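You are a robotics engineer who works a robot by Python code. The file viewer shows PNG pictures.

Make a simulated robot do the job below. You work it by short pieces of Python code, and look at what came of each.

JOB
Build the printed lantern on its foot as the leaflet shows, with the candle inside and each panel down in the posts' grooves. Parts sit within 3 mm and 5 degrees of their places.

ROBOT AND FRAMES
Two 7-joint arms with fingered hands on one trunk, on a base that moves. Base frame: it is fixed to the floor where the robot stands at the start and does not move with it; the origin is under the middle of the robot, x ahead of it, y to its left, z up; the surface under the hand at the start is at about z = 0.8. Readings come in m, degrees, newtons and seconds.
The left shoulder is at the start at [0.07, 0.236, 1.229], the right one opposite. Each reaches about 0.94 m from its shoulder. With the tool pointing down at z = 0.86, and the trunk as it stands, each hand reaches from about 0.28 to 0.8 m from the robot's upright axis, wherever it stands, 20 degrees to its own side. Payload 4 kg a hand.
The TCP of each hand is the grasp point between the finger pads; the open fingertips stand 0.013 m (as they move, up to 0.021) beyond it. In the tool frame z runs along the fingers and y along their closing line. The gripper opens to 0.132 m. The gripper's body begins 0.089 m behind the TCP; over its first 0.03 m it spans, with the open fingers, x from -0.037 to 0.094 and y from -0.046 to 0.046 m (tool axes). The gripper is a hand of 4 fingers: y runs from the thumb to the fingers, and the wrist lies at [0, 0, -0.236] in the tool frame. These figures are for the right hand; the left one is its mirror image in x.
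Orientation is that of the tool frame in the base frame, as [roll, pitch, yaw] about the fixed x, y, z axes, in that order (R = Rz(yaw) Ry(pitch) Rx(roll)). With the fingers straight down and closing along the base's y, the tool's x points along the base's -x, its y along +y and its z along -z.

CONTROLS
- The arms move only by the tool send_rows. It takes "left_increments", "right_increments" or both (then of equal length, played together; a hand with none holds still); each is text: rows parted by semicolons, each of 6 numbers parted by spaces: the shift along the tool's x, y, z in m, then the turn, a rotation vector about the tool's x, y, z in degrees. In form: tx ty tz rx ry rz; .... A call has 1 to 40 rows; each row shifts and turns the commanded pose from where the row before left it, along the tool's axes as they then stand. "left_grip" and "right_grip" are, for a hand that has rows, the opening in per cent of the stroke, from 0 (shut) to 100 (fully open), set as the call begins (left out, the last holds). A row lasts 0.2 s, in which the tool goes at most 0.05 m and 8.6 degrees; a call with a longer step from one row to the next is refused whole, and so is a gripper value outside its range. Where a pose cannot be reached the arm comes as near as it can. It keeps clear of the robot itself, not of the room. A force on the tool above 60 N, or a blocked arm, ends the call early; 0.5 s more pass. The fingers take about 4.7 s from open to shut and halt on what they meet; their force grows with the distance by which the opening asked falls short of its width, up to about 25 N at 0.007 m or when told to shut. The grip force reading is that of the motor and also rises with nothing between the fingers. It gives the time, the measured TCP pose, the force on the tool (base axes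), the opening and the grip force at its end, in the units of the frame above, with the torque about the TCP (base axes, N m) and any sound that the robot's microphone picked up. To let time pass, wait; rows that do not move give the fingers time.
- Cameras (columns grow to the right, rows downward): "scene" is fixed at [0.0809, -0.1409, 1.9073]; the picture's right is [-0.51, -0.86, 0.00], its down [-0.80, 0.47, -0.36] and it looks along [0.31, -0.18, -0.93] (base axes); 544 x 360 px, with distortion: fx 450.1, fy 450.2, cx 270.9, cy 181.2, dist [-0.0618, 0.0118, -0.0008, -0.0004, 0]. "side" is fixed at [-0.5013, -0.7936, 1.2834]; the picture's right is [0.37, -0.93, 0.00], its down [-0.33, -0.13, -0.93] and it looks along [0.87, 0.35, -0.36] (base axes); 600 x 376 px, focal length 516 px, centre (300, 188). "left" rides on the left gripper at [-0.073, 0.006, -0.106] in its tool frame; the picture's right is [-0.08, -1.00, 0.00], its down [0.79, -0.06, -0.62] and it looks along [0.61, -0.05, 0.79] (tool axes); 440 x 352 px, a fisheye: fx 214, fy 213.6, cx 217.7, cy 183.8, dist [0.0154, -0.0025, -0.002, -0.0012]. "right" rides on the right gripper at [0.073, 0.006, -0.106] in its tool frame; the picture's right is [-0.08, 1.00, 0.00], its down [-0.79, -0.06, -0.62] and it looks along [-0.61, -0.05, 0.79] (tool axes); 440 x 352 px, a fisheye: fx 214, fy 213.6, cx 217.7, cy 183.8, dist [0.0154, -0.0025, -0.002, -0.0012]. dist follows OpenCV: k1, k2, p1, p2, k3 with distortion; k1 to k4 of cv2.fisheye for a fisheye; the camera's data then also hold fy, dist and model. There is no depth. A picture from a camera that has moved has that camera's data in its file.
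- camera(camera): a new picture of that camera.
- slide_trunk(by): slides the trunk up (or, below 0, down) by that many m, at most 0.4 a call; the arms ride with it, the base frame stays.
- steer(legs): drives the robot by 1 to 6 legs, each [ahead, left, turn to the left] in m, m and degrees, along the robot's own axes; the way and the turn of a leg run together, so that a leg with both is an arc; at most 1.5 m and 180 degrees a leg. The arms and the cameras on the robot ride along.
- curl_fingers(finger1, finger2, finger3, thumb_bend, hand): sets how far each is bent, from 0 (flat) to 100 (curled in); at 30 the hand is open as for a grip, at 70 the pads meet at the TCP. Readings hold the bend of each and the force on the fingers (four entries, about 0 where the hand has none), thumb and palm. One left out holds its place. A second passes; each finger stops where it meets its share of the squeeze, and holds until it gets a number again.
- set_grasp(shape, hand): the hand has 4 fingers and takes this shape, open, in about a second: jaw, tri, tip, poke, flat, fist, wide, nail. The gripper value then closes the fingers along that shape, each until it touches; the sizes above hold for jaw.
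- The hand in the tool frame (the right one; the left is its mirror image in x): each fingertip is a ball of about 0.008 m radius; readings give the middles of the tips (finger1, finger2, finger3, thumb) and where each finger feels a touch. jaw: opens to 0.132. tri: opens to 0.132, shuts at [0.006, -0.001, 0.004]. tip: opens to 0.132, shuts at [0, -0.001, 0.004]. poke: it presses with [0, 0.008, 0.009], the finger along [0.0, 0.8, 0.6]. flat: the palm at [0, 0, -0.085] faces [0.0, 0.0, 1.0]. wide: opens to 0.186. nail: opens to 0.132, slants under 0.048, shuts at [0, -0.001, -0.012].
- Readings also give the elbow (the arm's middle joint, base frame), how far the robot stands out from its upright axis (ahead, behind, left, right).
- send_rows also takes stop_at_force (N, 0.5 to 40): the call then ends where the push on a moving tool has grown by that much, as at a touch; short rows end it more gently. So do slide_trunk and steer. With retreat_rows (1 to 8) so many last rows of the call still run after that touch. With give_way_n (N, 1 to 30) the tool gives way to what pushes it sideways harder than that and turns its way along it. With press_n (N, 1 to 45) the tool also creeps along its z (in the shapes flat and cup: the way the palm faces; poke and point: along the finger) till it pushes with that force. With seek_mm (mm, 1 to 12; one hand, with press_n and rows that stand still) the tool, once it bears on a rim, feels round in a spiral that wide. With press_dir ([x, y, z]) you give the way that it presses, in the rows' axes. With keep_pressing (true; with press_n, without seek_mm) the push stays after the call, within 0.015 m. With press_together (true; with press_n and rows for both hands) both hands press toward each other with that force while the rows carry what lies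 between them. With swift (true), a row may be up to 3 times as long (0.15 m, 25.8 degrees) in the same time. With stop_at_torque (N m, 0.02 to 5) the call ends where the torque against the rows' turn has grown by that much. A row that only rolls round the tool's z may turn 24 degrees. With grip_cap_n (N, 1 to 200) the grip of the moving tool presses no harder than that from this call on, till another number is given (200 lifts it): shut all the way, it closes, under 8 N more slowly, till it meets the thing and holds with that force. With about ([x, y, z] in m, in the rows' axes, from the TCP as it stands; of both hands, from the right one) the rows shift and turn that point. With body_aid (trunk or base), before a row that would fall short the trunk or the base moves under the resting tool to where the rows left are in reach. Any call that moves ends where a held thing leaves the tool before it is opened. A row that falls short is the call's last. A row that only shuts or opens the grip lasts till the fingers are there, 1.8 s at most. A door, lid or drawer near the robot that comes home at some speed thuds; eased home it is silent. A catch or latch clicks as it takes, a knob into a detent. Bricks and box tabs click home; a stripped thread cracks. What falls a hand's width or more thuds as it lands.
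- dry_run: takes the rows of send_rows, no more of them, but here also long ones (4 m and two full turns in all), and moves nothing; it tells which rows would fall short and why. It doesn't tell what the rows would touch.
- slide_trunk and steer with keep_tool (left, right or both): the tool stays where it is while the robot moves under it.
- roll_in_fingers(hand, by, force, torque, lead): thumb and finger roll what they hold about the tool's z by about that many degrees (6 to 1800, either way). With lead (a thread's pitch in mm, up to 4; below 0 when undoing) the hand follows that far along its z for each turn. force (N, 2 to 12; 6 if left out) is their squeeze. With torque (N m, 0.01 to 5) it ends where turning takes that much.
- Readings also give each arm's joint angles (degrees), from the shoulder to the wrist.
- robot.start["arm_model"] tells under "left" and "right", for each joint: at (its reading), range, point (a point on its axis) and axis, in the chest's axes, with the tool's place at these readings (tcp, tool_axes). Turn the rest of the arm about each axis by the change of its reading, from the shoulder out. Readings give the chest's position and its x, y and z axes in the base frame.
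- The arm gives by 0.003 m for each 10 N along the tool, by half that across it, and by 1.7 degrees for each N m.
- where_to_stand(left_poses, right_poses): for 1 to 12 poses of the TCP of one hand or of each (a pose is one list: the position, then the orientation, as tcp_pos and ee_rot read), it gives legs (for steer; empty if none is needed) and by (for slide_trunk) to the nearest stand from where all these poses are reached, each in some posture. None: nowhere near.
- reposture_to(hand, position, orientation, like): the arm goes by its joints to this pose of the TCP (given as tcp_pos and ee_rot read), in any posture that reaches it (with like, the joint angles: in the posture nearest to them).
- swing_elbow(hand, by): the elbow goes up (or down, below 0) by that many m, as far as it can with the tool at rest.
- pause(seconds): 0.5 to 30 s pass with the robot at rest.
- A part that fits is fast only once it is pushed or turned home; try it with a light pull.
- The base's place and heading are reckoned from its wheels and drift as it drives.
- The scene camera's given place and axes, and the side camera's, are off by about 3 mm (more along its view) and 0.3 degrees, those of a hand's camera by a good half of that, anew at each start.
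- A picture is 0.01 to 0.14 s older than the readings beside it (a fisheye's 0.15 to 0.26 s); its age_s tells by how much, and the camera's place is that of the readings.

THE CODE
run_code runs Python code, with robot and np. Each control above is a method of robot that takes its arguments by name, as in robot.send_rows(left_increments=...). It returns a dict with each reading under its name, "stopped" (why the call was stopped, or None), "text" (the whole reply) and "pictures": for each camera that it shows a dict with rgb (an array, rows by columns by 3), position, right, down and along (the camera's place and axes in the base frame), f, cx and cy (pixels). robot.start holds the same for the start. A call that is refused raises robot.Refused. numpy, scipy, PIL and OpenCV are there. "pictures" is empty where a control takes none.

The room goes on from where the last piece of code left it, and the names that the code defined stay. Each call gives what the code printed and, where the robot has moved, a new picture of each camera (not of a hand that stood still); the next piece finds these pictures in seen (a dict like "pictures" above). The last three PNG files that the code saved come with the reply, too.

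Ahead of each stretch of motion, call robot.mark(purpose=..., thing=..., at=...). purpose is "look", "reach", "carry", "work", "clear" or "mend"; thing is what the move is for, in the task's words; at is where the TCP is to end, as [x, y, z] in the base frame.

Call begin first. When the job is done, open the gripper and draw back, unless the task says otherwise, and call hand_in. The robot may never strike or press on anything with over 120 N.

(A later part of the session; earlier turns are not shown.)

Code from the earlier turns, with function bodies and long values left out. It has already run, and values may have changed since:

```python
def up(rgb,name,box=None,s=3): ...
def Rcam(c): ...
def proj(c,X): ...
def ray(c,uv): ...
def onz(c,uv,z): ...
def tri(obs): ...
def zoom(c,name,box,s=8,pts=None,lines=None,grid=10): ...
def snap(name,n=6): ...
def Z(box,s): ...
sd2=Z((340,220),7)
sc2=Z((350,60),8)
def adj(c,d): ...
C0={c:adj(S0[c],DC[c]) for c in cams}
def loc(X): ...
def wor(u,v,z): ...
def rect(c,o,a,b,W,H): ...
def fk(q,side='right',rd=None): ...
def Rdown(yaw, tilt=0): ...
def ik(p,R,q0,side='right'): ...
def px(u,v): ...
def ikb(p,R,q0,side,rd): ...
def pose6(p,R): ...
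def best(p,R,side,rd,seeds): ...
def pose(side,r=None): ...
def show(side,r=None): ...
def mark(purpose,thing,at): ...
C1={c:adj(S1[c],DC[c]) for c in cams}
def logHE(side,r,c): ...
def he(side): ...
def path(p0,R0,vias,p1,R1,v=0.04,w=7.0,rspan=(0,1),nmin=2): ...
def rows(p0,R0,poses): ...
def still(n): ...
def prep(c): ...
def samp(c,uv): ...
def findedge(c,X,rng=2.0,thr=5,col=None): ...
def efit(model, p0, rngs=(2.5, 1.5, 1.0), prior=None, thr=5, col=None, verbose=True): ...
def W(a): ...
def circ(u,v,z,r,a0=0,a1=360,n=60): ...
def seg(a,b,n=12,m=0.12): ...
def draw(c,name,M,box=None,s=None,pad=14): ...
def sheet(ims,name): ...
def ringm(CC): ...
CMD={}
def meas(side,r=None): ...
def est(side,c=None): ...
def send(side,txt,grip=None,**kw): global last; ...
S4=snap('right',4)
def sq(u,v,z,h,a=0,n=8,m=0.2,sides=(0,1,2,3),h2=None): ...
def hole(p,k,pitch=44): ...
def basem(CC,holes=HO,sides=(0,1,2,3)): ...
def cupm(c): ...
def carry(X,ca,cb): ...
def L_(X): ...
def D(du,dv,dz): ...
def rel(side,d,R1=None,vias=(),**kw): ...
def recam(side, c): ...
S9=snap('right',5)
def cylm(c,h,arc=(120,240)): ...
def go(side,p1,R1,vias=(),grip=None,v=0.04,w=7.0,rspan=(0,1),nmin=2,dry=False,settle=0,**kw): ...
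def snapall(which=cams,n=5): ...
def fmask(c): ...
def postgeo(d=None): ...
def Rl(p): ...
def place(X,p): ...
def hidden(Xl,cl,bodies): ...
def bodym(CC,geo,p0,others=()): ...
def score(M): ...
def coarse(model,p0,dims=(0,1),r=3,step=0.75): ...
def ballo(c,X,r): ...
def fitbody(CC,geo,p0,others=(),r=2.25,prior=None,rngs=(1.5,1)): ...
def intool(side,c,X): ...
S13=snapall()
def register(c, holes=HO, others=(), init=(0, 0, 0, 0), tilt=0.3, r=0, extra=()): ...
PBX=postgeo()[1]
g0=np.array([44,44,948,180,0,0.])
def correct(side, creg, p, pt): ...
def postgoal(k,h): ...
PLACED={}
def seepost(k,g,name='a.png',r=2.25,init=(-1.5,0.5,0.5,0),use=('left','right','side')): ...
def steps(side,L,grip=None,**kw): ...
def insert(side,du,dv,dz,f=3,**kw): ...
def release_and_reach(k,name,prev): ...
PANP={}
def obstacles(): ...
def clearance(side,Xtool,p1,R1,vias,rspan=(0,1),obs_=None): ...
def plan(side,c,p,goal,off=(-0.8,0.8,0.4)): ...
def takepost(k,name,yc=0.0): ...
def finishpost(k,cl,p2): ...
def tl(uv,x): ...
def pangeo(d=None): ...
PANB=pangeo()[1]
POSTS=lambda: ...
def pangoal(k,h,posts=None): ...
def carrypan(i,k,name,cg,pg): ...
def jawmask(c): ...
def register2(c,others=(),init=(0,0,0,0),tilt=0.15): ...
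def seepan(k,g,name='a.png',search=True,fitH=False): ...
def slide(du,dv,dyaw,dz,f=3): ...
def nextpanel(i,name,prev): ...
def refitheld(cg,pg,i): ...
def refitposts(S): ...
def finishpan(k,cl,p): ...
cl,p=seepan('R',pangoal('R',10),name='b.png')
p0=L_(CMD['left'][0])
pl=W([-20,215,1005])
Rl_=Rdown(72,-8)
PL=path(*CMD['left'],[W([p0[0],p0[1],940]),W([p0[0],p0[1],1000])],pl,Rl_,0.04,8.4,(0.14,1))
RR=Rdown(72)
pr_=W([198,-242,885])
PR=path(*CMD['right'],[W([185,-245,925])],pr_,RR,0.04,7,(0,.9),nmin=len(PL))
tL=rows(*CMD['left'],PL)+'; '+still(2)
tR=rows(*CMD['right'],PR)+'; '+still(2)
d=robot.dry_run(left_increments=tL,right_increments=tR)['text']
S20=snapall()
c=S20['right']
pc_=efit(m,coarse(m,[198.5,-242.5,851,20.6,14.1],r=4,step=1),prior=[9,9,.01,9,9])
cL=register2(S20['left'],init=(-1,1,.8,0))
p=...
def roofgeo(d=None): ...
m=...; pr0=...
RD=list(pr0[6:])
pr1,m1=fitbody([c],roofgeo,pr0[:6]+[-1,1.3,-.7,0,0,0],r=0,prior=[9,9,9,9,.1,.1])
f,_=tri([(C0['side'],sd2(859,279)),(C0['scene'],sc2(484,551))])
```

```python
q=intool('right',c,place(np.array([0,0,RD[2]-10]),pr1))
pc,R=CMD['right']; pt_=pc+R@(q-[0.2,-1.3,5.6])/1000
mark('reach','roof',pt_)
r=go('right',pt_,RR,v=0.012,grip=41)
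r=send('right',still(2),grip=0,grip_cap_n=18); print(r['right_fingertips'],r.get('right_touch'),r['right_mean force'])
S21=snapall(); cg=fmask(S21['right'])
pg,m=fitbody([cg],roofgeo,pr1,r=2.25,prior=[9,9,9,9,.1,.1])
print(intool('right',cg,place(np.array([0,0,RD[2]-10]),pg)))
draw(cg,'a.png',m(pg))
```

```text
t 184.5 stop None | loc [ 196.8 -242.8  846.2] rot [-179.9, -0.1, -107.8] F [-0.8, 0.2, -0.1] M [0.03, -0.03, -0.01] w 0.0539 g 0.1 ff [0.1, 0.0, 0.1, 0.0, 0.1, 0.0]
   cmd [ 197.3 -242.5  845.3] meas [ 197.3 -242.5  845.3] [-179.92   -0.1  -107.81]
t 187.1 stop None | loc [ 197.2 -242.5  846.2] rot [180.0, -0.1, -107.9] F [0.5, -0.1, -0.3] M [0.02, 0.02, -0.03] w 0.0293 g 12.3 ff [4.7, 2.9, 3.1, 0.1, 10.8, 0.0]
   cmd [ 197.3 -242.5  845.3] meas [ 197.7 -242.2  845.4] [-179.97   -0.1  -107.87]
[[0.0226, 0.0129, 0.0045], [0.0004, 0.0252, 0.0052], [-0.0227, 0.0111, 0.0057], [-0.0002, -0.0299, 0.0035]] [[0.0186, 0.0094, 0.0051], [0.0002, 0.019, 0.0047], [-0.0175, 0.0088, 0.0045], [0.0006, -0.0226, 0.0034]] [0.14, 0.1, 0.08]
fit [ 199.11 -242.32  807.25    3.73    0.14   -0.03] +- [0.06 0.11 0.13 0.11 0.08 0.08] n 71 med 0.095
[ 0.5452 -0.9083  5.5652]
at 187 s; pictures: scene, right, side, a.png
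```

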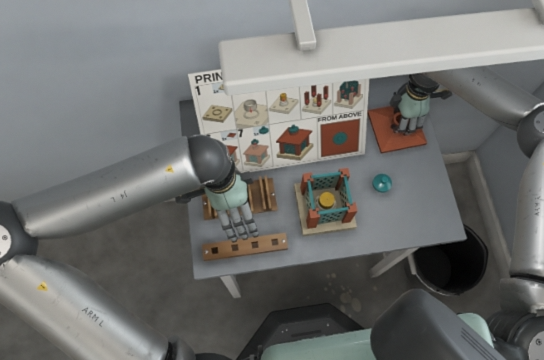

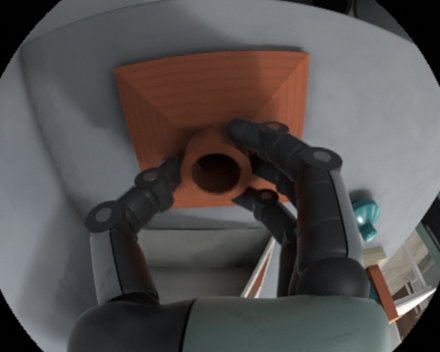

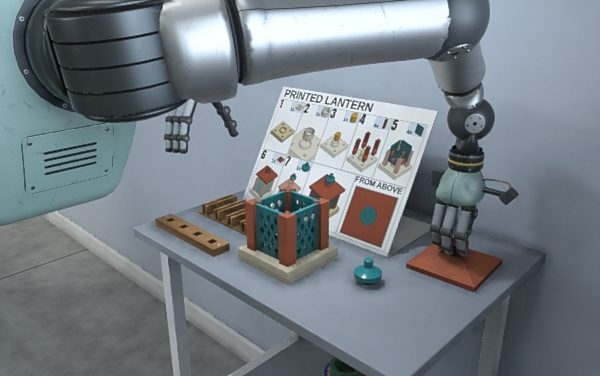

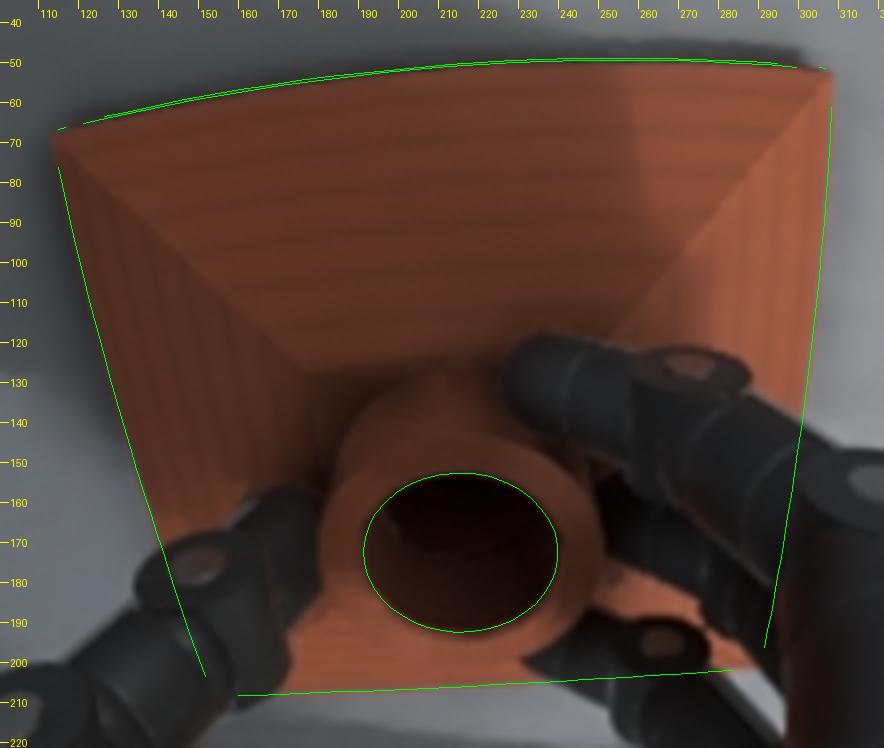

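```python
def roofgoal(h): return np.array([0.3,0.15,921.7+RD[1]+h,-0.16,0,0])
pp,Rp=plan('right',cg,pg,roofgoal(12),off=(0,1,-1.5)); a=L_(CMD['right'][0]); b=L_(pp); print(b)
vias=[W([a[0],a[1],905]),W([50,-235,995]),W([b[0],b[1],1008])]
ROOFX=np.array([(x,y,z) for x in np.linspace(-70,70,12) for y in np.linspace(-70,70,12) for z in (37,48)])
LEAF=([((0,-210,0),(3,210,305))],np.array([132,75,800,2,0,28.5]))
cl_=clearance('right',ROOFX,pp,Rp,vias,obs_=obstacles()+[LEAF]); print(cl_,clearance('right',ROOFX,pp,Rp,vias,obs_=[LEAF])); assert cl_[0]>7
assert go('right',pp,Rp,vias=vias,dry=True)
mark('carry','roof',pp-[0,0,.016])
r=go('right',pp,Rp,vias=vias,v=0.032,rspan=(.1,.9),settle=2); print(r['right_mean force'],L_(np.array(r['right_elbow'])))
def seeroof(g):
    S=snapall(); RBX=roofgeo()[1]
    cL=register2(S['left'],[(RBX,g)],init=(-1.5,.3,.8,0)); cs=S['side']
    p,m=fitbody([cL,cs,S['scene']],roofgeo,g,r=3,rngs=(2,1.2,.8))
    cr=fmask(S['right']); p2,m2=fitbody([cr],roofgeo,p+[0,1,-1.5,0,0,0],r=3)
    print('off',p-roofgoal(0))
    sheet([draw(cL,None,m(p),s=5,pad=25),draw(cs,None,m(p),s=6,pad=20)],'a.png'); draw(S['scene'],'b.png',m(p),s=6)
    return S,p
S22,p=seeroof(roofgoal(12))
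```

```text
[ -0.6132   1.7133 978.9863]
(np.float64(9.1), array([ -1.,   2., 979.]), array([-44.,  45., 922.])) (np.float64(30.6), array([ 127., -239.,  948.]), array([132.,  75., 800.]))
13 rows: every row is in reach
t 190.8 stop None | loc [ -0.2   3.6 979.5] rot [179.8, 0.0, -111.8] F [0.2, 0.1, -4.0] M [0.04, -0.03, -0.01] w 0.0285 g 18.2 ff [8.2, 4.9, 4.3, 0.0, 15.3, 0.0]
   cmd [ -0.6   1.7 979. ] meas [ -0.    3.8 979.7] [ 179.82   -0.04 -111.78]
[0.14, 0.02, -4.5] [ -83.5788 -260.0886 1382.9   ]
fit [ -2.8    1.12 826.62  -0.02   0.    -0.  ] +- [0.12 0.28 0.32 0.12 0.11 0.07] n 222 med 0.218
fit [  1.86   1.36 943.37   0.77  -0.48  -1.21] +- [0.07 0.11 0.06 0.1  0.08 0.07] n 397 med 0.224
fit [  1.     3.15 941.96   1.22  -0.13  -0.66] +- [0.04 0.05 0.09 0.08 0.09 0.06] n 123 med 0.191
off [ 1.5583  1.2052 12.1831  0.9277 -0.485  -1.2083]
at 191 s; pictures: scene, right, side, a.png, b.png
```

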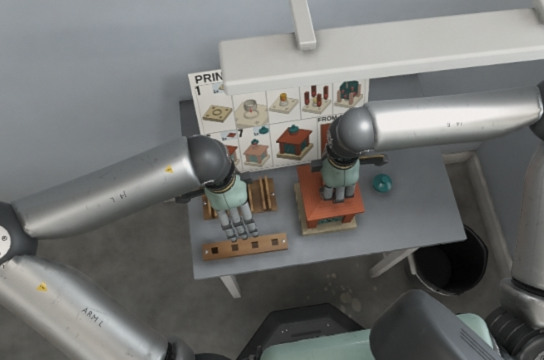

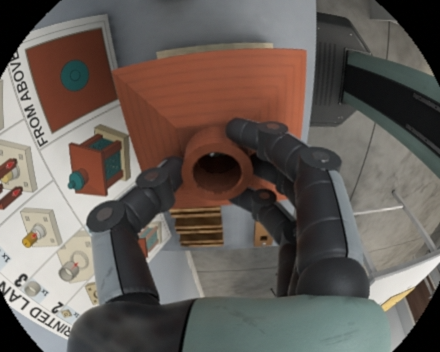

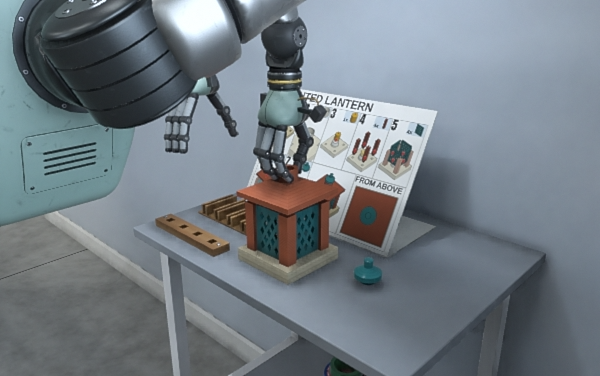

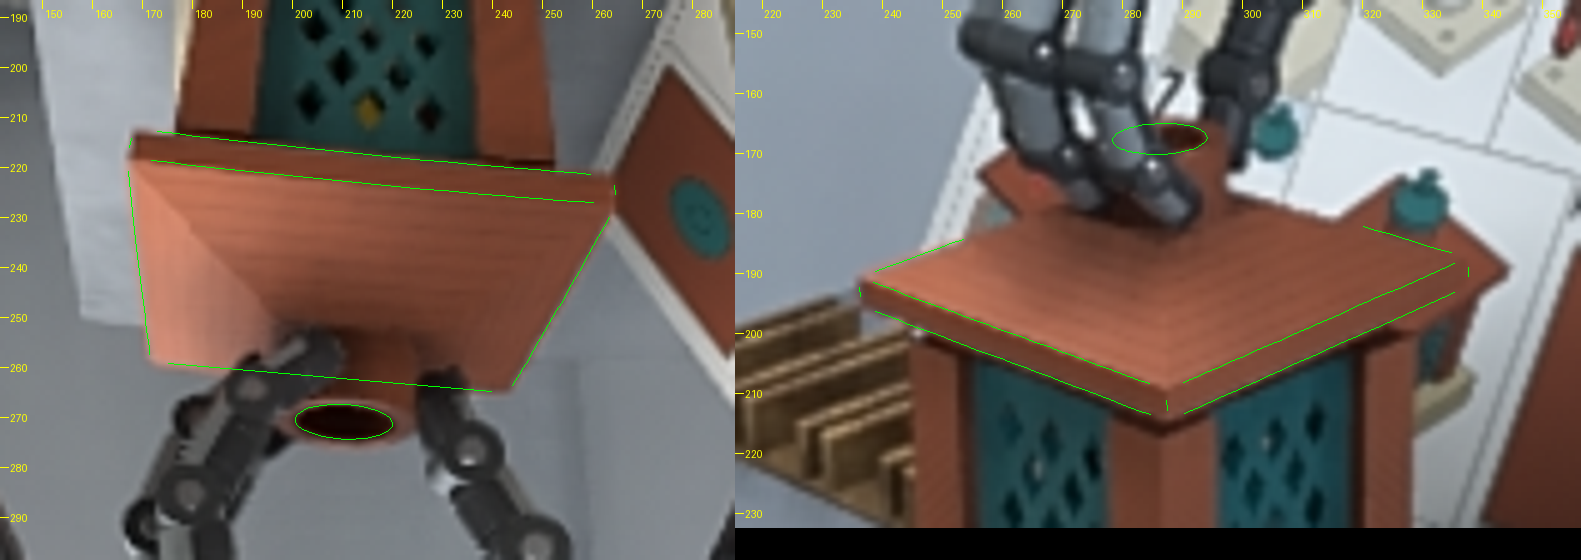

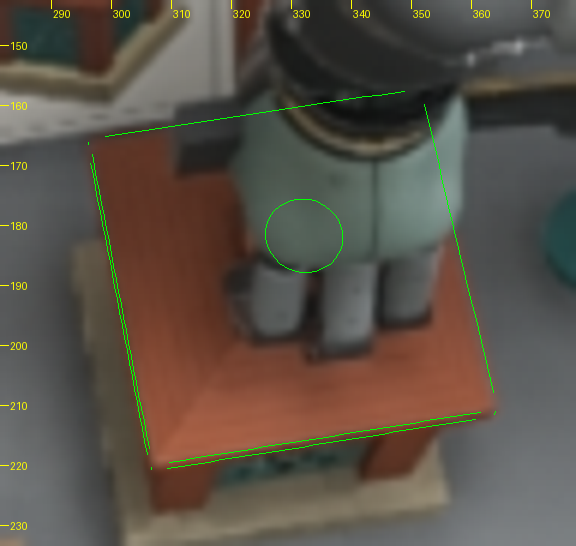

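```python
p[3:]=[0.95,-0.35,-0.95]
pp,Rp=correct('right',S22['right'],p,roofgoal(3.5))
r=go('right',pp,Rp,v=0.006,settle=2); print(r['right_mean force'])
S23,p=seeroof(roofgoal(3.5))
```

```text
t 191.7 stop None | loc [ -2.2   1.3 971.3] rot [179.3, -0.1, -113.0] F [0.3, -0.5, -3.6] M [0.01, 0.01, -0.02] w 0.0285 g 18.0 ff [8.2, 4.9, 4.3, 0.0, 15.4, 0.1]
   cmd [ -1.3   1.  970.6] meas [ -2.2   0.9 971.1] [ 179.31   -0.08 -112.88]
[-0.18, -0.14, -4.17]
fit [ -3.19   0.66 826.21  -0.11   0.04  -0.02] +- [0.12 0.34 0.37 0.14 0.15 0.08] n 187 med 0.197
fit [  0.98  -1.17 934.93  -0.3   -0.21  -0.72] +- [0.07 0.11 0.07 0.09 0.09 0.08] n 397 med 0.265
fit [ -1.6   -0.24 933.08   0.13  -0.11  -0.22] +- [0.04 0.05 0.08 0.07 0.07 0.06] n 126 med 0.162
off [ 0.6765 -1.3209  3.7433 -0.1403 -0.2093 -0.7236]
at 192 s; pictures: scene, right, side, a.png, b.png
```

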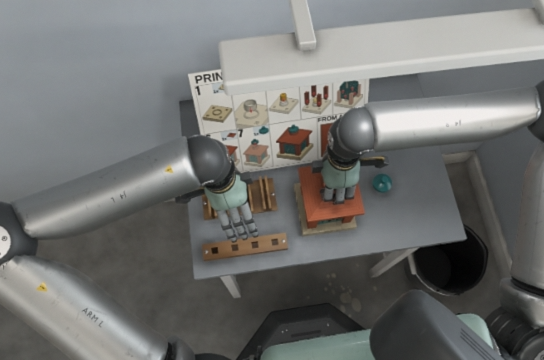

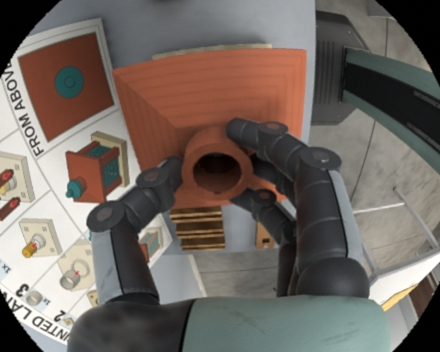

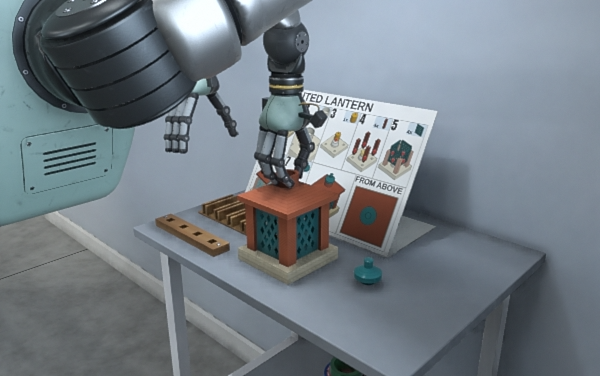

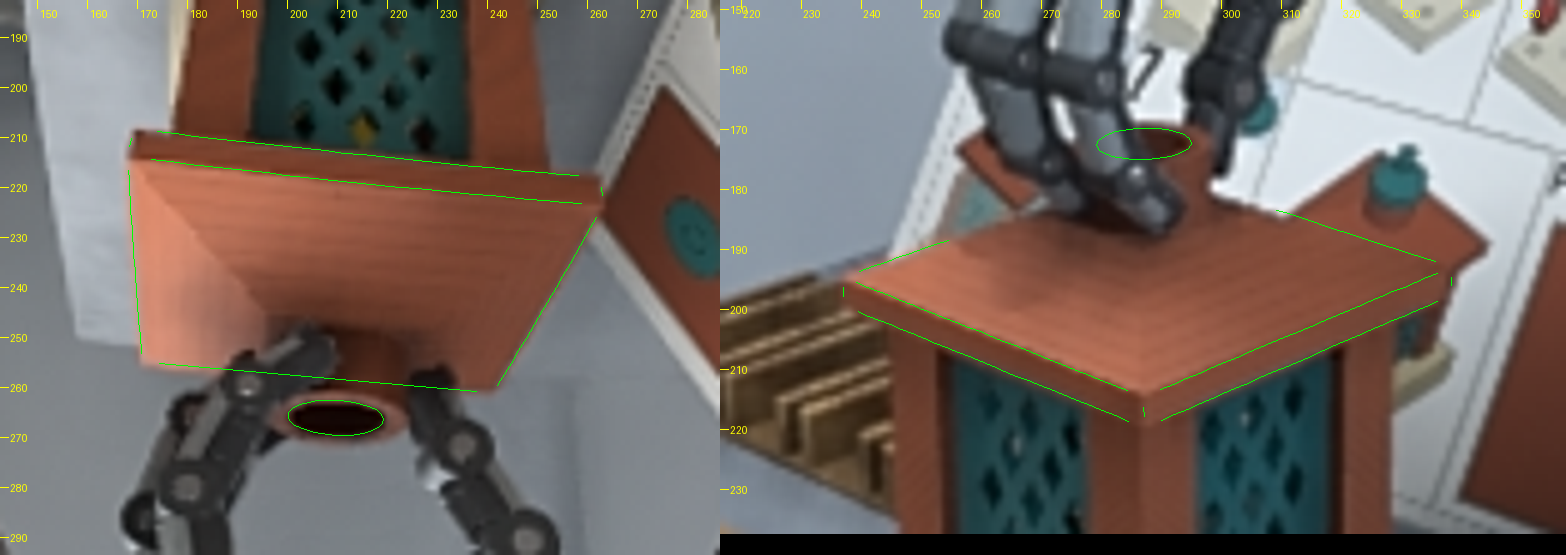

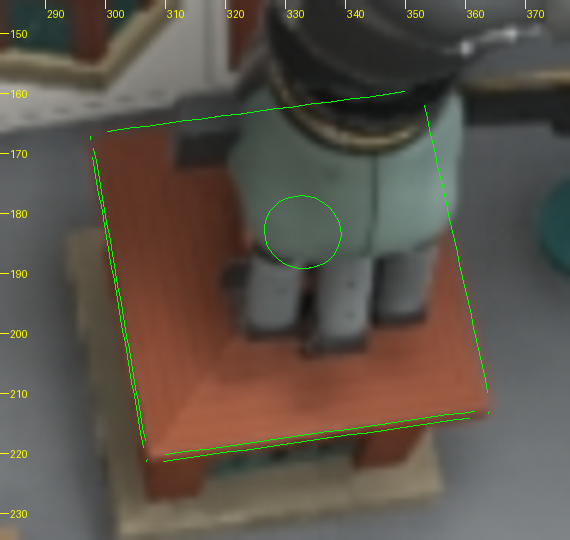

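```python
RBX=roofgeo()[1]
cL=register2(S23['left'],[(RBX,p)],init=(-3,.6,.6,0))
pa,m=fitbody([cL,S23['side']],roofgeo,p,r=0,rngs=(1.5,1,.8)); print(pa-roofgoal(0))
cr=dict(S23['right']); pR,m2=fitbody([cr],roofgeo,[-1.6,-.24,933.1,0.1,0,0],r=0); cr.pop('mask')
mb=lambda q:[(cr,X) for X in sq(q[0],q[1],q[2],68.05,q[3],30,.03,(3,))]+[(cr,seg(W([q[0]+s*68.05,q[1]-67,q[2]]),W([q[0]+s*68.05,q[1]-63,q[2]]),3,0)) for s in(-1,1)]
qb=efit(mb,coarse(mb,[-1.5,1,824,0],r=3),prior=[9,9,.3,9]); print('roof-foot in hand picture',pR[:4]-qb)
draw(cr,'a.png',mb(qb)+m2(pR),box=(100,30,320,90),s=6)
```

```text
fit [ -3.2    0.66 826.2   -0.11   0.04  -0.04] +- [0.12 0.33 0.37 0.14 0.15 0.08] n 189 med 0.187
fit [  1.03  -1.13 934.92  -0.38  -0.19  -0.73] +- [0.08 0.17 0.07 0.11 0.1  0.08] n 270 med 0.25
[ 0.7284 -1.2781  3.7368 -0.2214 -0.1918 -0.7258]
fit [ -1.61  -0.24 933.08   0.14  -0.11  -0.22] +- [0.04 0.05 0.08 0.07 0.07 0.06] n 126 med 0.153
fit [ -2.54   0.58 823.8   -0.02] +- [0.17 0.08 0.36 0.12] n 40 med 0.099
roof-foot in hand picture [  0.9277  -0.8202 109.2779   0.1596]
at 192 s; pictures: a.png
```

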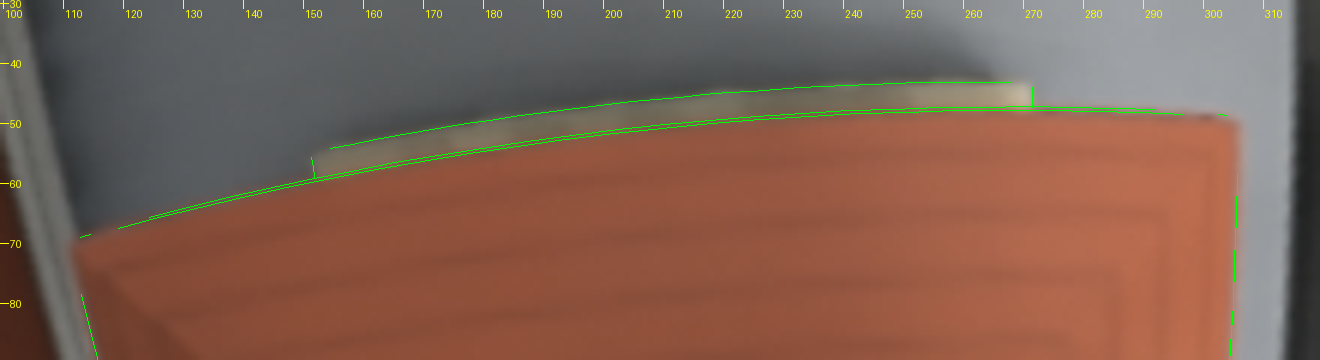

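```python
r=steps('right',[(-0.7,1.1,-z) for z in (0.2,1.2,2.5,4,5.5,7,8.5,10,11.5,13,14.5)],stop_at_force=5)
S24,p=seeroof(roofgoal(3.7-(970.8-L_(CMD['right'][0])[2])))
```

```text
t 194.5 stop stopped in row 11 (right hand): the force on the tool changed by as much as was asked; the commanded pose now lies on the row's line, as far along as the tool got | loc [ -3.1   2.2 960.9] rot [179.2, 0.0, -113.0] F [0.6, -0.1, -2.7] M [0.05, 0.04, -0.03] w 0.028 g 18.0 ff [8.2, 5.4, 4.3, 0.1, 15.8, 0.0]
   cmd [ -2.3   2.1 956.3] meas [ -3.    2.6 961. ] [ 179.2     0.   -112.94]
fit [ -3.03   1.07 826.61  -0.15   0.02  -0.03] +- [0.13 0.36 0.4  0.14 0.15 0.09] n 174 med 0.208
fit [ -0.63   0.06 924.28  -0.09  -0.    -0.25] +- [0.07 0.1  0.06 0.09 0.08 0.07] n 404 med 0.21
fit [ -2.39   2.55 923.64   0.02   0.54   0.07] +- [0.05 0.04 0.09 0.07 0.08 0.08] n 124 med 0.2
off [-0.9334 -0.0902 -6.9067  0.0687 -0.002  -0.2521]
at 195 s; pictures: scene, right, side, a.png, b.png
```

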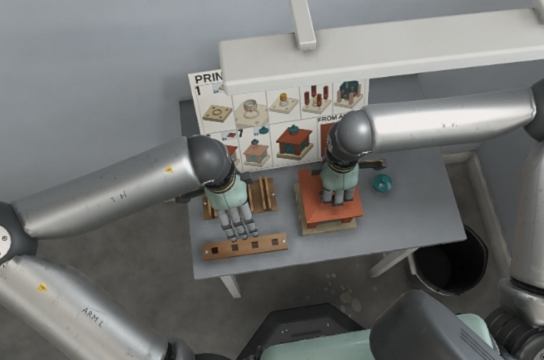

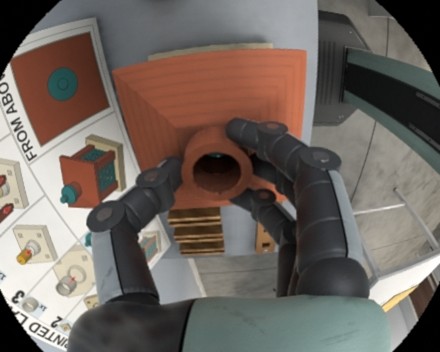

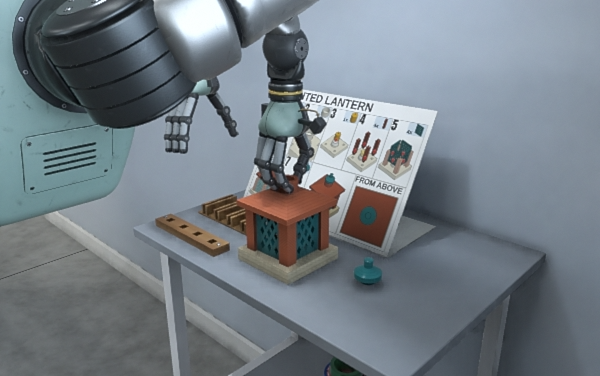

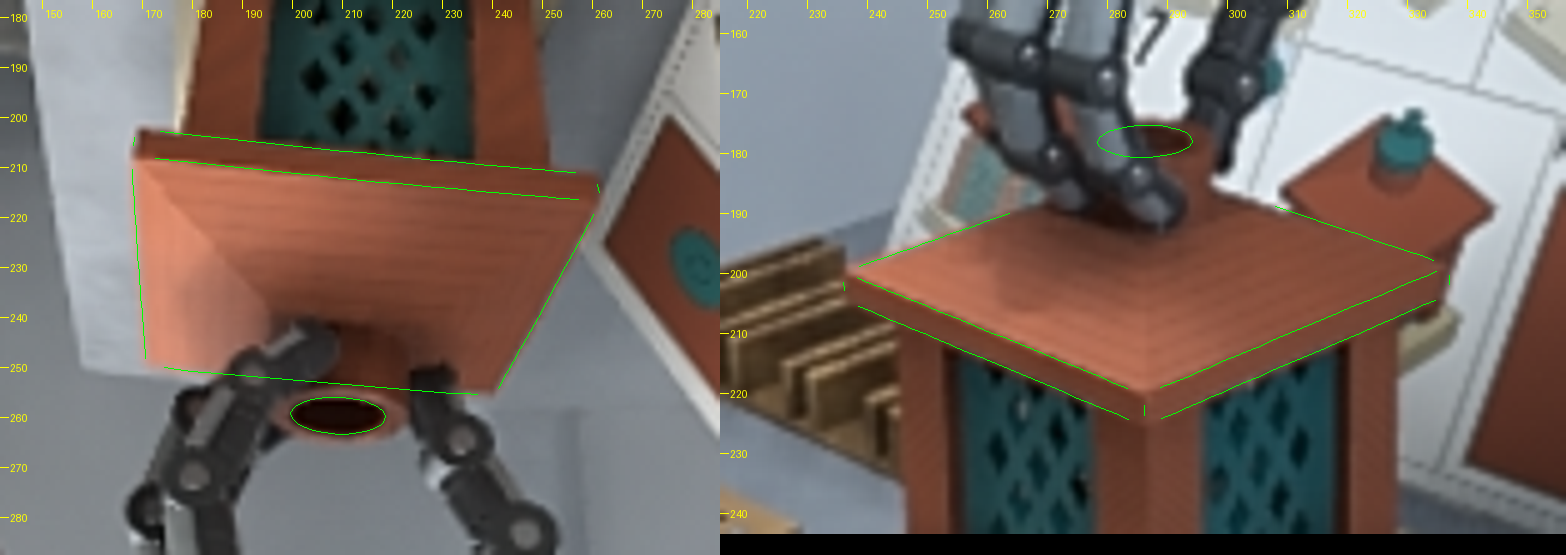

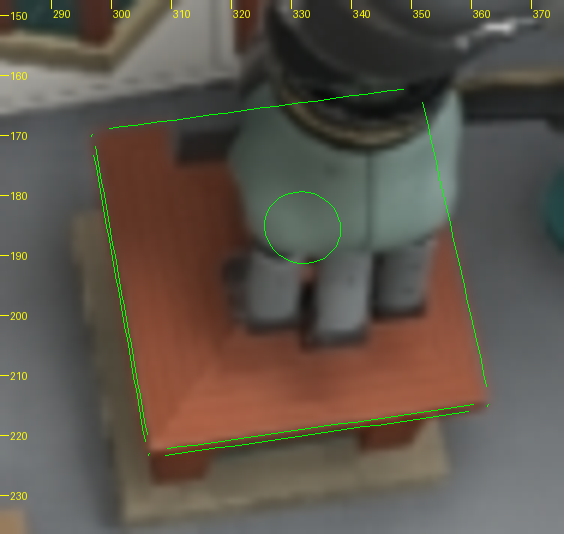

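```python
def viewarc(c,u,v,r):
    d=L_(c['position'])[:2]-[u,v]; return np.degrees(np.arctan2(d[1],d[0])),np.degrees(np.arccos(min(1,r/np.linalg.norm(d))))
def capm(CC):
    AB=[viewarc(c,39.3,-160.4,23) for c in CC]
    def m(p):
        u,v,r,z0,z1,rk,zk=p; M=[]
        for c,(A,B) in zip(CC,AB):
            M+=[(c,circ(u,v,z0,r,A-B+8,A+B-8,24)),(c,circ(u,v,z1,r,A-135,A+135,40)),(c,circ(u,v,zk,rk,A+80,A+280,14))]
        return M
    return m
c11=register(S13['right'],others=[(PBX,g0)],init=(0.6,.4,0,0))
CC=[C1['side'],c11,C0['right']]
m=capm(CC); pk=efit(m,[39.3,-160.4,23,812,820,7.5,845],rngs=(2,1.2,.8))
sheet([draw(c,None,m(pk),s=8) for c in CC],'a.png')
zoom(S9,'b.png',(0,0,10,10),2); zoom(S4,'b.png',(335,100,425,200),8)
```

```text
fit [  0.76   0.32 825.41   0.08   0.01   0.06] +- [0.1  0.4  0.22 0.11 0.07 0.09] n 178 med 0.15
fit [  39.3  -160.89   24.74  812.12  820.75    7.27  845.32] +- [0.09 0.09 0.07 0.2  0.14 0.19 0.28] n 201 med 0.212
at 195 s; pictures: a.png, b.png
```

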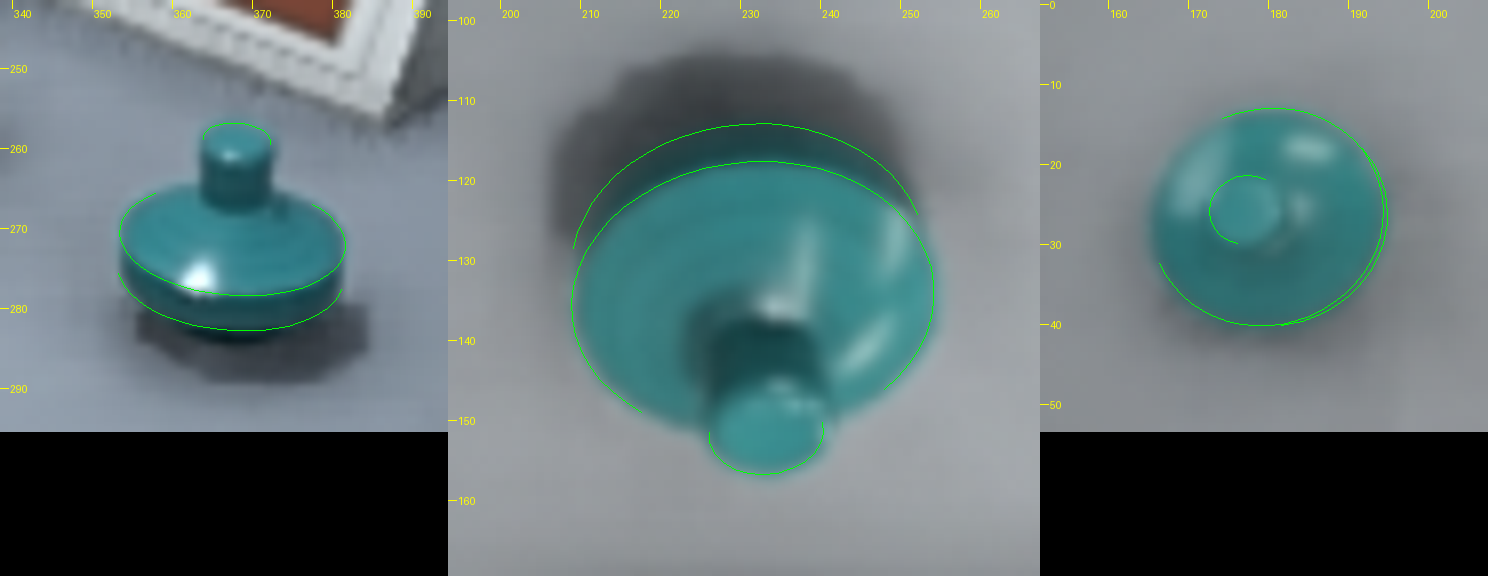

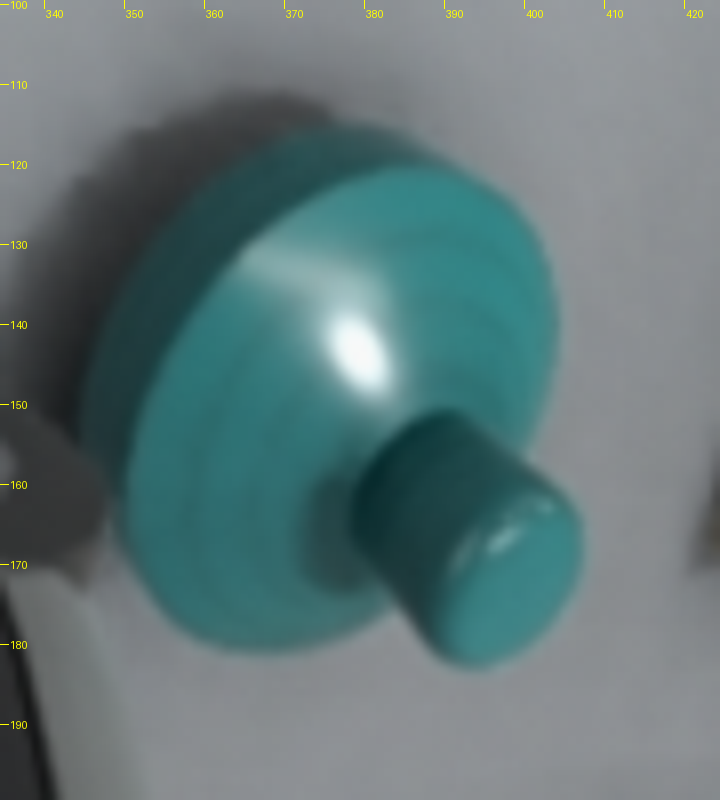

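```python
p0=L_(CMD['right'][0])
mark('clear','roof',W([p0[0],p0[1],995]))
send('right',still(1),grip=52)
RC=Rdown(67); ph=W([38.5,-159.8,848]); vias=[W([p0[0],p0[1],985]),W([p0[0],p0[1],1012]),W([38.5,-165,1000]),W([38.5,-160,920])]
assert go('right',ph,RC,vias=vias,dry=True)
mark('reach','cap',W([38.5,-159.8,819.5]))
go('right',ph,RC,vias=vias,v=0.035,settle=2)
S25=snapall(); c=fmask(S25['right'])
m=capm([c]); pk1=efit(m,coarse(m,pk+[-.8,1,0,-1,-1,0,-1],r=3),prior=[9,9,.3,.3,.3,.3,.5])
q=intool('right',c,[pk1[0],pk1[1],(pk1[3]+pk1[4])/2]); print(q)
draw(c,'a.png',m(pk1),pad=50,s=5)
cL=register2(S25['left'],[(RBX,roofgoal(-7))],init=(-3,.6,.6,0))
ROOF,mr=fitbody([cL,S25['side'],S25['scene']],roofgeo,roofgoal(-7),r=2.25); print('roof',ROOF-roofgoal(0))
sheet([draw(cL,None,mr(ROOF),s=5,pad=15),draw(S25['side'],None,mr(ROOF),s=5,pad=15)],'b.png')
assert abs(q[0])<4 and abs(q[1])<4 and 29<q[2]<37
pc,R=CMD['right']; go('right',pc+R@(q-[0.3,-1.0,4.2])/1000,RC,v=0.01,grip=46)
r=send('right',still(2),grip=0,grip_cap_n=10); print(r['right_fingertips'],r.get('right_touch'),r['right_mean force'])
```

```text
t 196.4 stop None | loc [ -1.7   1.3 961.1] rot [179.2, -0.1, -112.8] F [0.3, -0.8, -0.1] M [0.03, 0.02, 0.01] w 0.071 g 0.0 ff [0.0, 0.0, 0.0, 0.1, 0.0, 0.0]
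   cmd [ -3.    2.6 961. ] meas [ -1.7   2.2 960.9] [ 179.21   -0.09 -112.8 ]
11 rows: every row is in reach
t 199.4 stop None | loc [  36.7 -160.9  846.9] rot [-179.9, 0.0, -113.4] F [0.3, 0.5, 0.5] M [0.01, -0.03, 0.01] w 0.0683 g 0.0 ff [0.0, 0.0, 0.0, 0.0, 0.1, 0.1]
   cmd [  38.5 -159.8  848. ] meas [  37.  -161.1  847. ] [ 179.96   -0.08 -113.37]
fit [  38.33 -160.96   24.66  811.12  819.87    7.97  843.69] +- [0.09 0.2  0.1  0.3  0.33 0.15 0.42] n 35 med 0.103
[-0.437  -1.1722 31.6336]
fit [ -2.79   0.66 826.07  -0.08  -0.02   0.04] +- [0.15 0.38 0.43 0.16 0.15 0.1 ] n 167 med 0.219
fit [ -0.66   0.16 924.31  -0.21   0.08  -0.24] +- [0.07 0.09 0.06 0.09 0.07 0.07] n 499 med 0.196
roof [-0.9595  0.0109 -6.8714 -0.0452  0.0802 -0.2391]
t 200.5 stop None | loc [  37.  -159.3  819.5] rot [180.0, -0.1, -113.4] F [0.6, -0.3, -1.0] M [0.01, 0.0, -0.01] w 0.0603 g 0.0 ff [0.0, 0.0, 0.1, 0.0, 0.0, 0.0]
   cmd [  38.1 -159.5  820.2] meas [  37.8 -159.   819.8] [ 179.87   -0.04 -113.33]
t 203.1 stop None | loc [  37.2 -159.3  819.9] rot [180.0, -0.1, -113.4] F [0.1, -0.2, 0.2] M [0.0, 0.02, 0.04] w 0.0389 g 6.6 ff [2.5, 2.1, 1.9, 0.0, 6.5, 0.0]
   cmd [  38.  -159.3  820.1] meas [  37.9 -159.1  820.2] [ 179.91   -0.04 -113.34]
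[[0.0236, 0.0199, 0.0052], [-0.0002, 0.0304, 0.005], [-0.0227, 0.0185, 0.005], [-0.0002, -0.0342, 0.004]] [[0.0197, 0.0152, 0.005], [-0.0005, 0.0228, 0.0049], [-0.0172, 0.0147, 0.0051], [0.0, -0.0258, 0.0041]] [0.09, 0.05, 0.35]
at 203 s; pictures: scene, right, side, a.png, b.png
```

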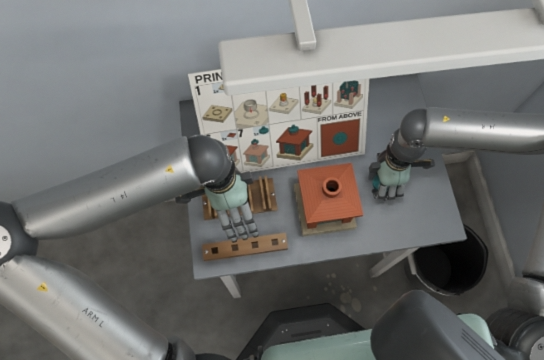

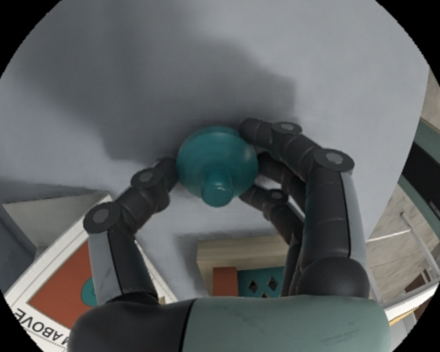

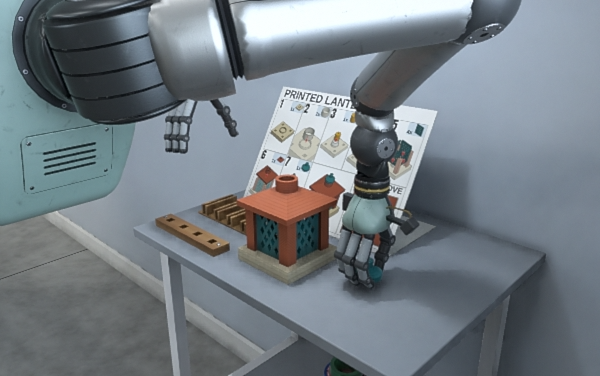

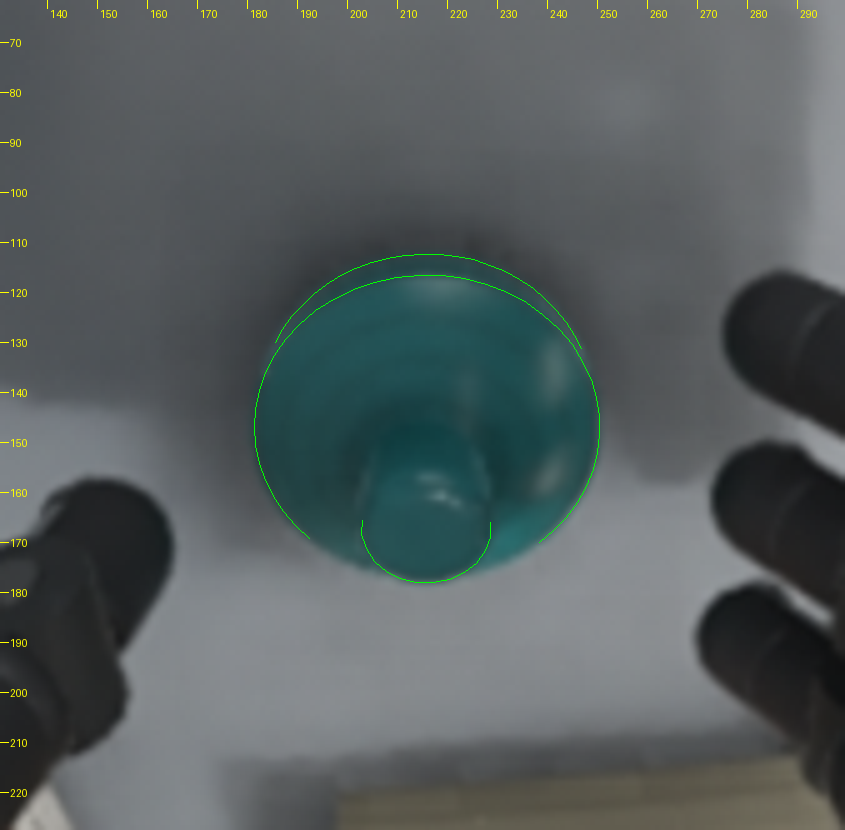

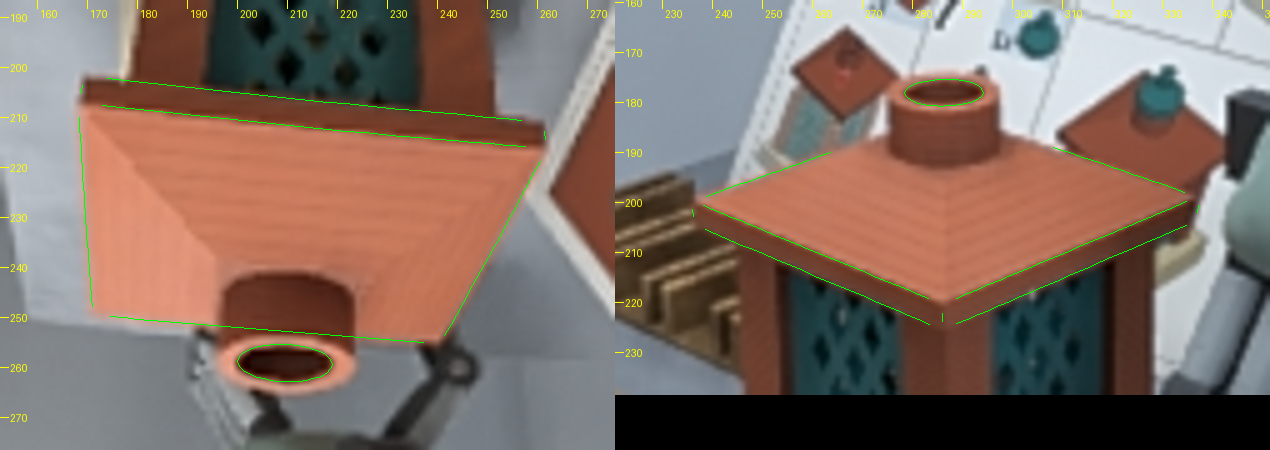

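```python
S26=snapall(['right']); c26=S26['right']
TE=np.array([-.8,.4,.4])
m=capm([c26]); pk2=efit(m,coarse(m,pk1,r=3),prior=[9,9,.3,.3,.3,.3,.5])
a=L_(CMD['right'][0]); pp=W([-2.2,1.2,996]); vias=[W([a[0],a[1],900]),W([a[0],a[1]-5,1020]),W([-2.2,1.2,1030])]
assert go('right',pp,RC,vias=vias,dry=True)
mark('carry','cap',W([-2.2,1.8,974]))
r=go('right',pp,RC,vias=vias,v=0.035,settle=2)
def seecap(h):
    S=snapall(); cL=register2(S['left'],[(RBX,ROOF)],init=(-3,.6,.6,0)); cs=S['side']; cr=S['right']
    # hand picture: roof and cap in the same frame
    cm=fmask(dict(cr)); pR,mR=fitbody([cm],lambda d=None:(roofgeo()[0][:-1],roofgeo()[1]),ROOF+[-1.5,1.5,-1,0,0,0],r=3,prior=[9,9,9,9,.1,.1])
    ch=place(np.array([0,0,RD[2]]),pR); t=L_(carry(W([pk2[0],pk2[1],pk2[3]]),c26,cr)); dz=t[2]-pk2[3]
    m1=capm([cr]); q=efit(m1,[t[0],t[1],pk2[2],pk2[3]+dz,pk2[4]+dz,pk2[5],pk2[6]+dz],rngs=(1.5,1),prior=[9,9,.1,.1,.1,.2,.2])
    print('hand: carried',t-ch,'fitted',q[:2]-ch[:2])
    chw=place(np.array([0,0,RD[2]]),ROOF); z=chw[2]+12+h
    def m2(p):
        M=[]
        for c in(cL,cs):
            A,B=viewarc(c,0,0,24.7); M+=[(c,circ(p[0],p[1],p[2],24.7,A-B+5,A+B-5,30)),(c,circ(p[0],p[1],p[2]+8.6,24.7,A-100,A+100,30))]
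            for sgn in(-1,1):
                o=np.array([np.cos(np.radians(A+sgn*90)),np.sin(np.radians(A+sgn*90)),0])
                M+=[(c,seg(W(p[:3]+o*8+[0,0,21]),W(p[:3]+o*8+[0,0,32]),6))]
        return M
    w=efit(m2,coarse(m2,[chw[0],chw[1],z],dims=(0,1,2),r=3,step=1),rngs=(1.5,1)); print('outside views',w-chw)
    sheet([draw(cr,None,m1(q)+mR(pR),s=3),draw(cL,None,m2(w),s=7),draw(cs,None,m2(w),s=8)],'a.png')
    return t-ch,w-chw
o1,o2=seecap(10)
```

```text
fit [  39.32 -158.79   25.06  811.13  820.02    8.32  843.35] +- [0.05 0.17 0.09 0.25 0.26 0.11 0.27] n 65 med 0.195
11 rows: every row is in reach
t 206.5 stop None | loc [ -2.9   1.4 995.9] rot [179.9, 0.0, -112.9] F [0.2, 0.3, -1.0] M [-0.01, 0.0, -0.01] w 0.0384 g 10.1 ff [3.1, 2.9, 2.7, 0.1, 9.0, 0.0]
   cmd [ -2.2   1.2 996. ] meas [ -3.1   1.  995.4] [ 179.97   -0.05 -112.88]
fit [ -2.7    0.65 825.83  -0.21  -0.01  -0.02] +- [0.15 0.38 0.43 0.16 0.15 0.1 ] n 172 med 0.236
fit [ -1.45   0.87 921.91  -0.09   0.25  -0.23] +- [0.11 0.05 0.25 0.07 0.22 0.1 ] n 78 med 0.134
fit [  -2.37    0.37   25.09  985.6   994.52    8.29 1017.46] +- [0.1  0.12 0.07 0.1  0.11 0.12 0.26] n 45 med 0.27
hand: carried [-1.0523 -0.0685 21.9482] fitted [-0.7561 -0.3209]
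fit [ -2.01  -1.17 987.97] +- [0.12 0.17 0.1 ] n 119 med 0.222
outside views [-1.1714 -1.2679 21.9213]
at 206 s; pictures: scene, right, side, a.png
```

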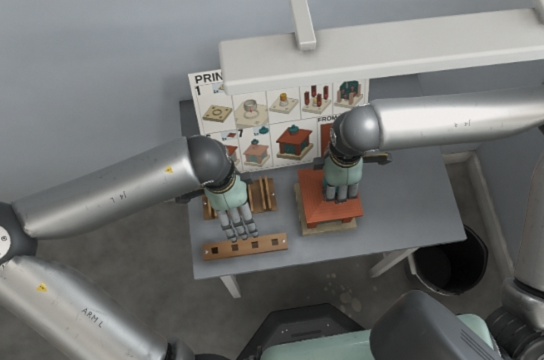

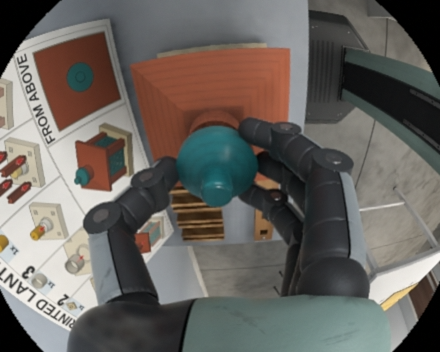

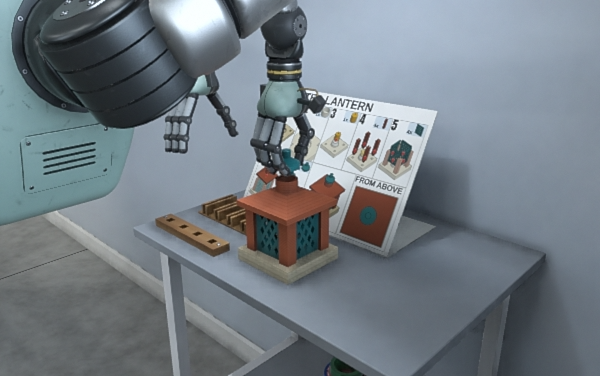

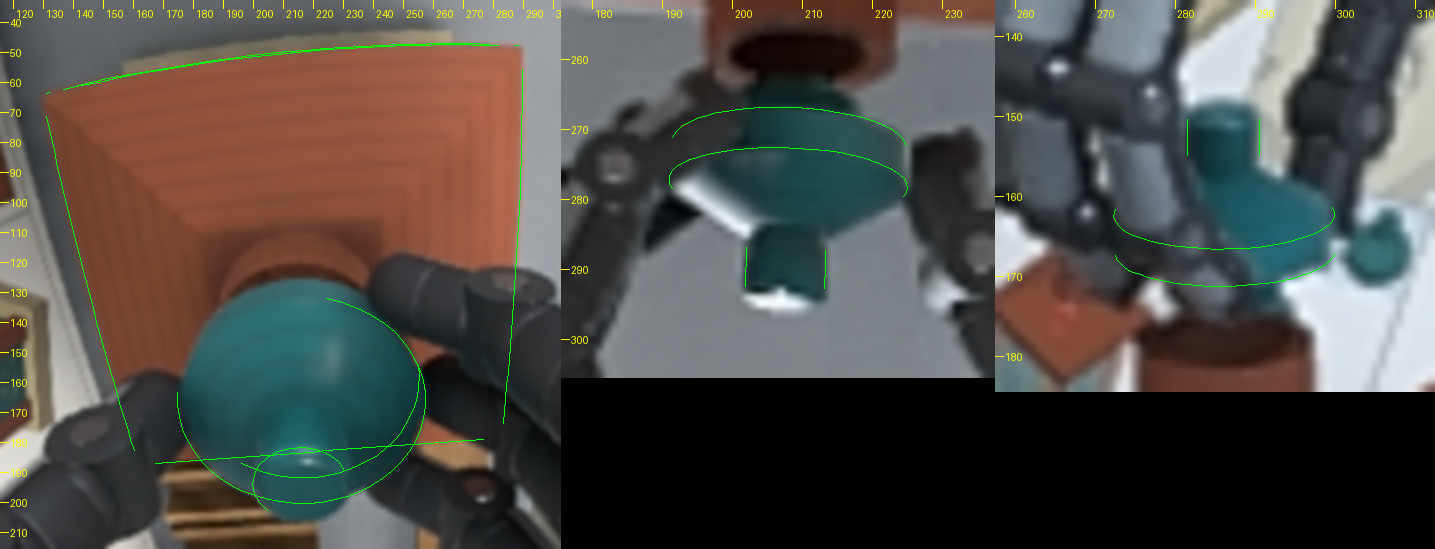

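```python
z0=L_(CMD['right'][0])[2]
r=steps('right',[(1.0,0.6,-z) for z in (1.5,5,8,10.5,13,16,19,21,23,24.5)],stop_at_force=3)
dz=z0-L_(CMD['right'][0])[2]; print(dz)
o1,o2=seecap(10-dz)
```

```text
t 209.2 stop stopped in row 10 (right hand): the force on the tool changed by as much as was asked; the commanded pose now lies on the row's line, as far along as the tool got | loc [ -1.8   0.7 974. ] rot [179.9, 0.0, -112.9] F [0.3, 0.5, 0.2] M [-0.01, -0.01, -0.02] w 0.0385 g 9.6 ff [3.4, 3.4, 2.4, 0.0, 9.1, 0.1]
   cmd [ -1.5   1.7 971.3] meas [ -2.    0.8 973.9] [ 179.87   -0.02 -112.9 ]
21.903787225871838
fit [ -2.89   1.03 826.34  -0.26   0.01  -0.11] +- [0.15 0.38 0.43 0.16 0.15 0.11] n 172 med 0.241
fit [ -2.43   1.02 922.45  -0.13   0.11  -0.22] +- [0.09 0.05 0.17 0.07 0.1  0.1 ] n 80 med 0.21
fit [ -1.65   1.01  24.93 964.47 973.33   8.33 996.47] +- [0.07 0.1  0.06 0.11 0.1  0.11 0.2 ] n 47 med 0.169
hand: carried [ 0.9301 -0.084   0.2649] fitted [0.9373 0.0693]
fit [  0.31  -0.16 966.7 ] +- [0.11 0.17 0.11] n 111 med 0.244
outside views [ 1.1413 -0.2667  0.6443]
at 209 s; pictures: scene, right, side, a.png
```

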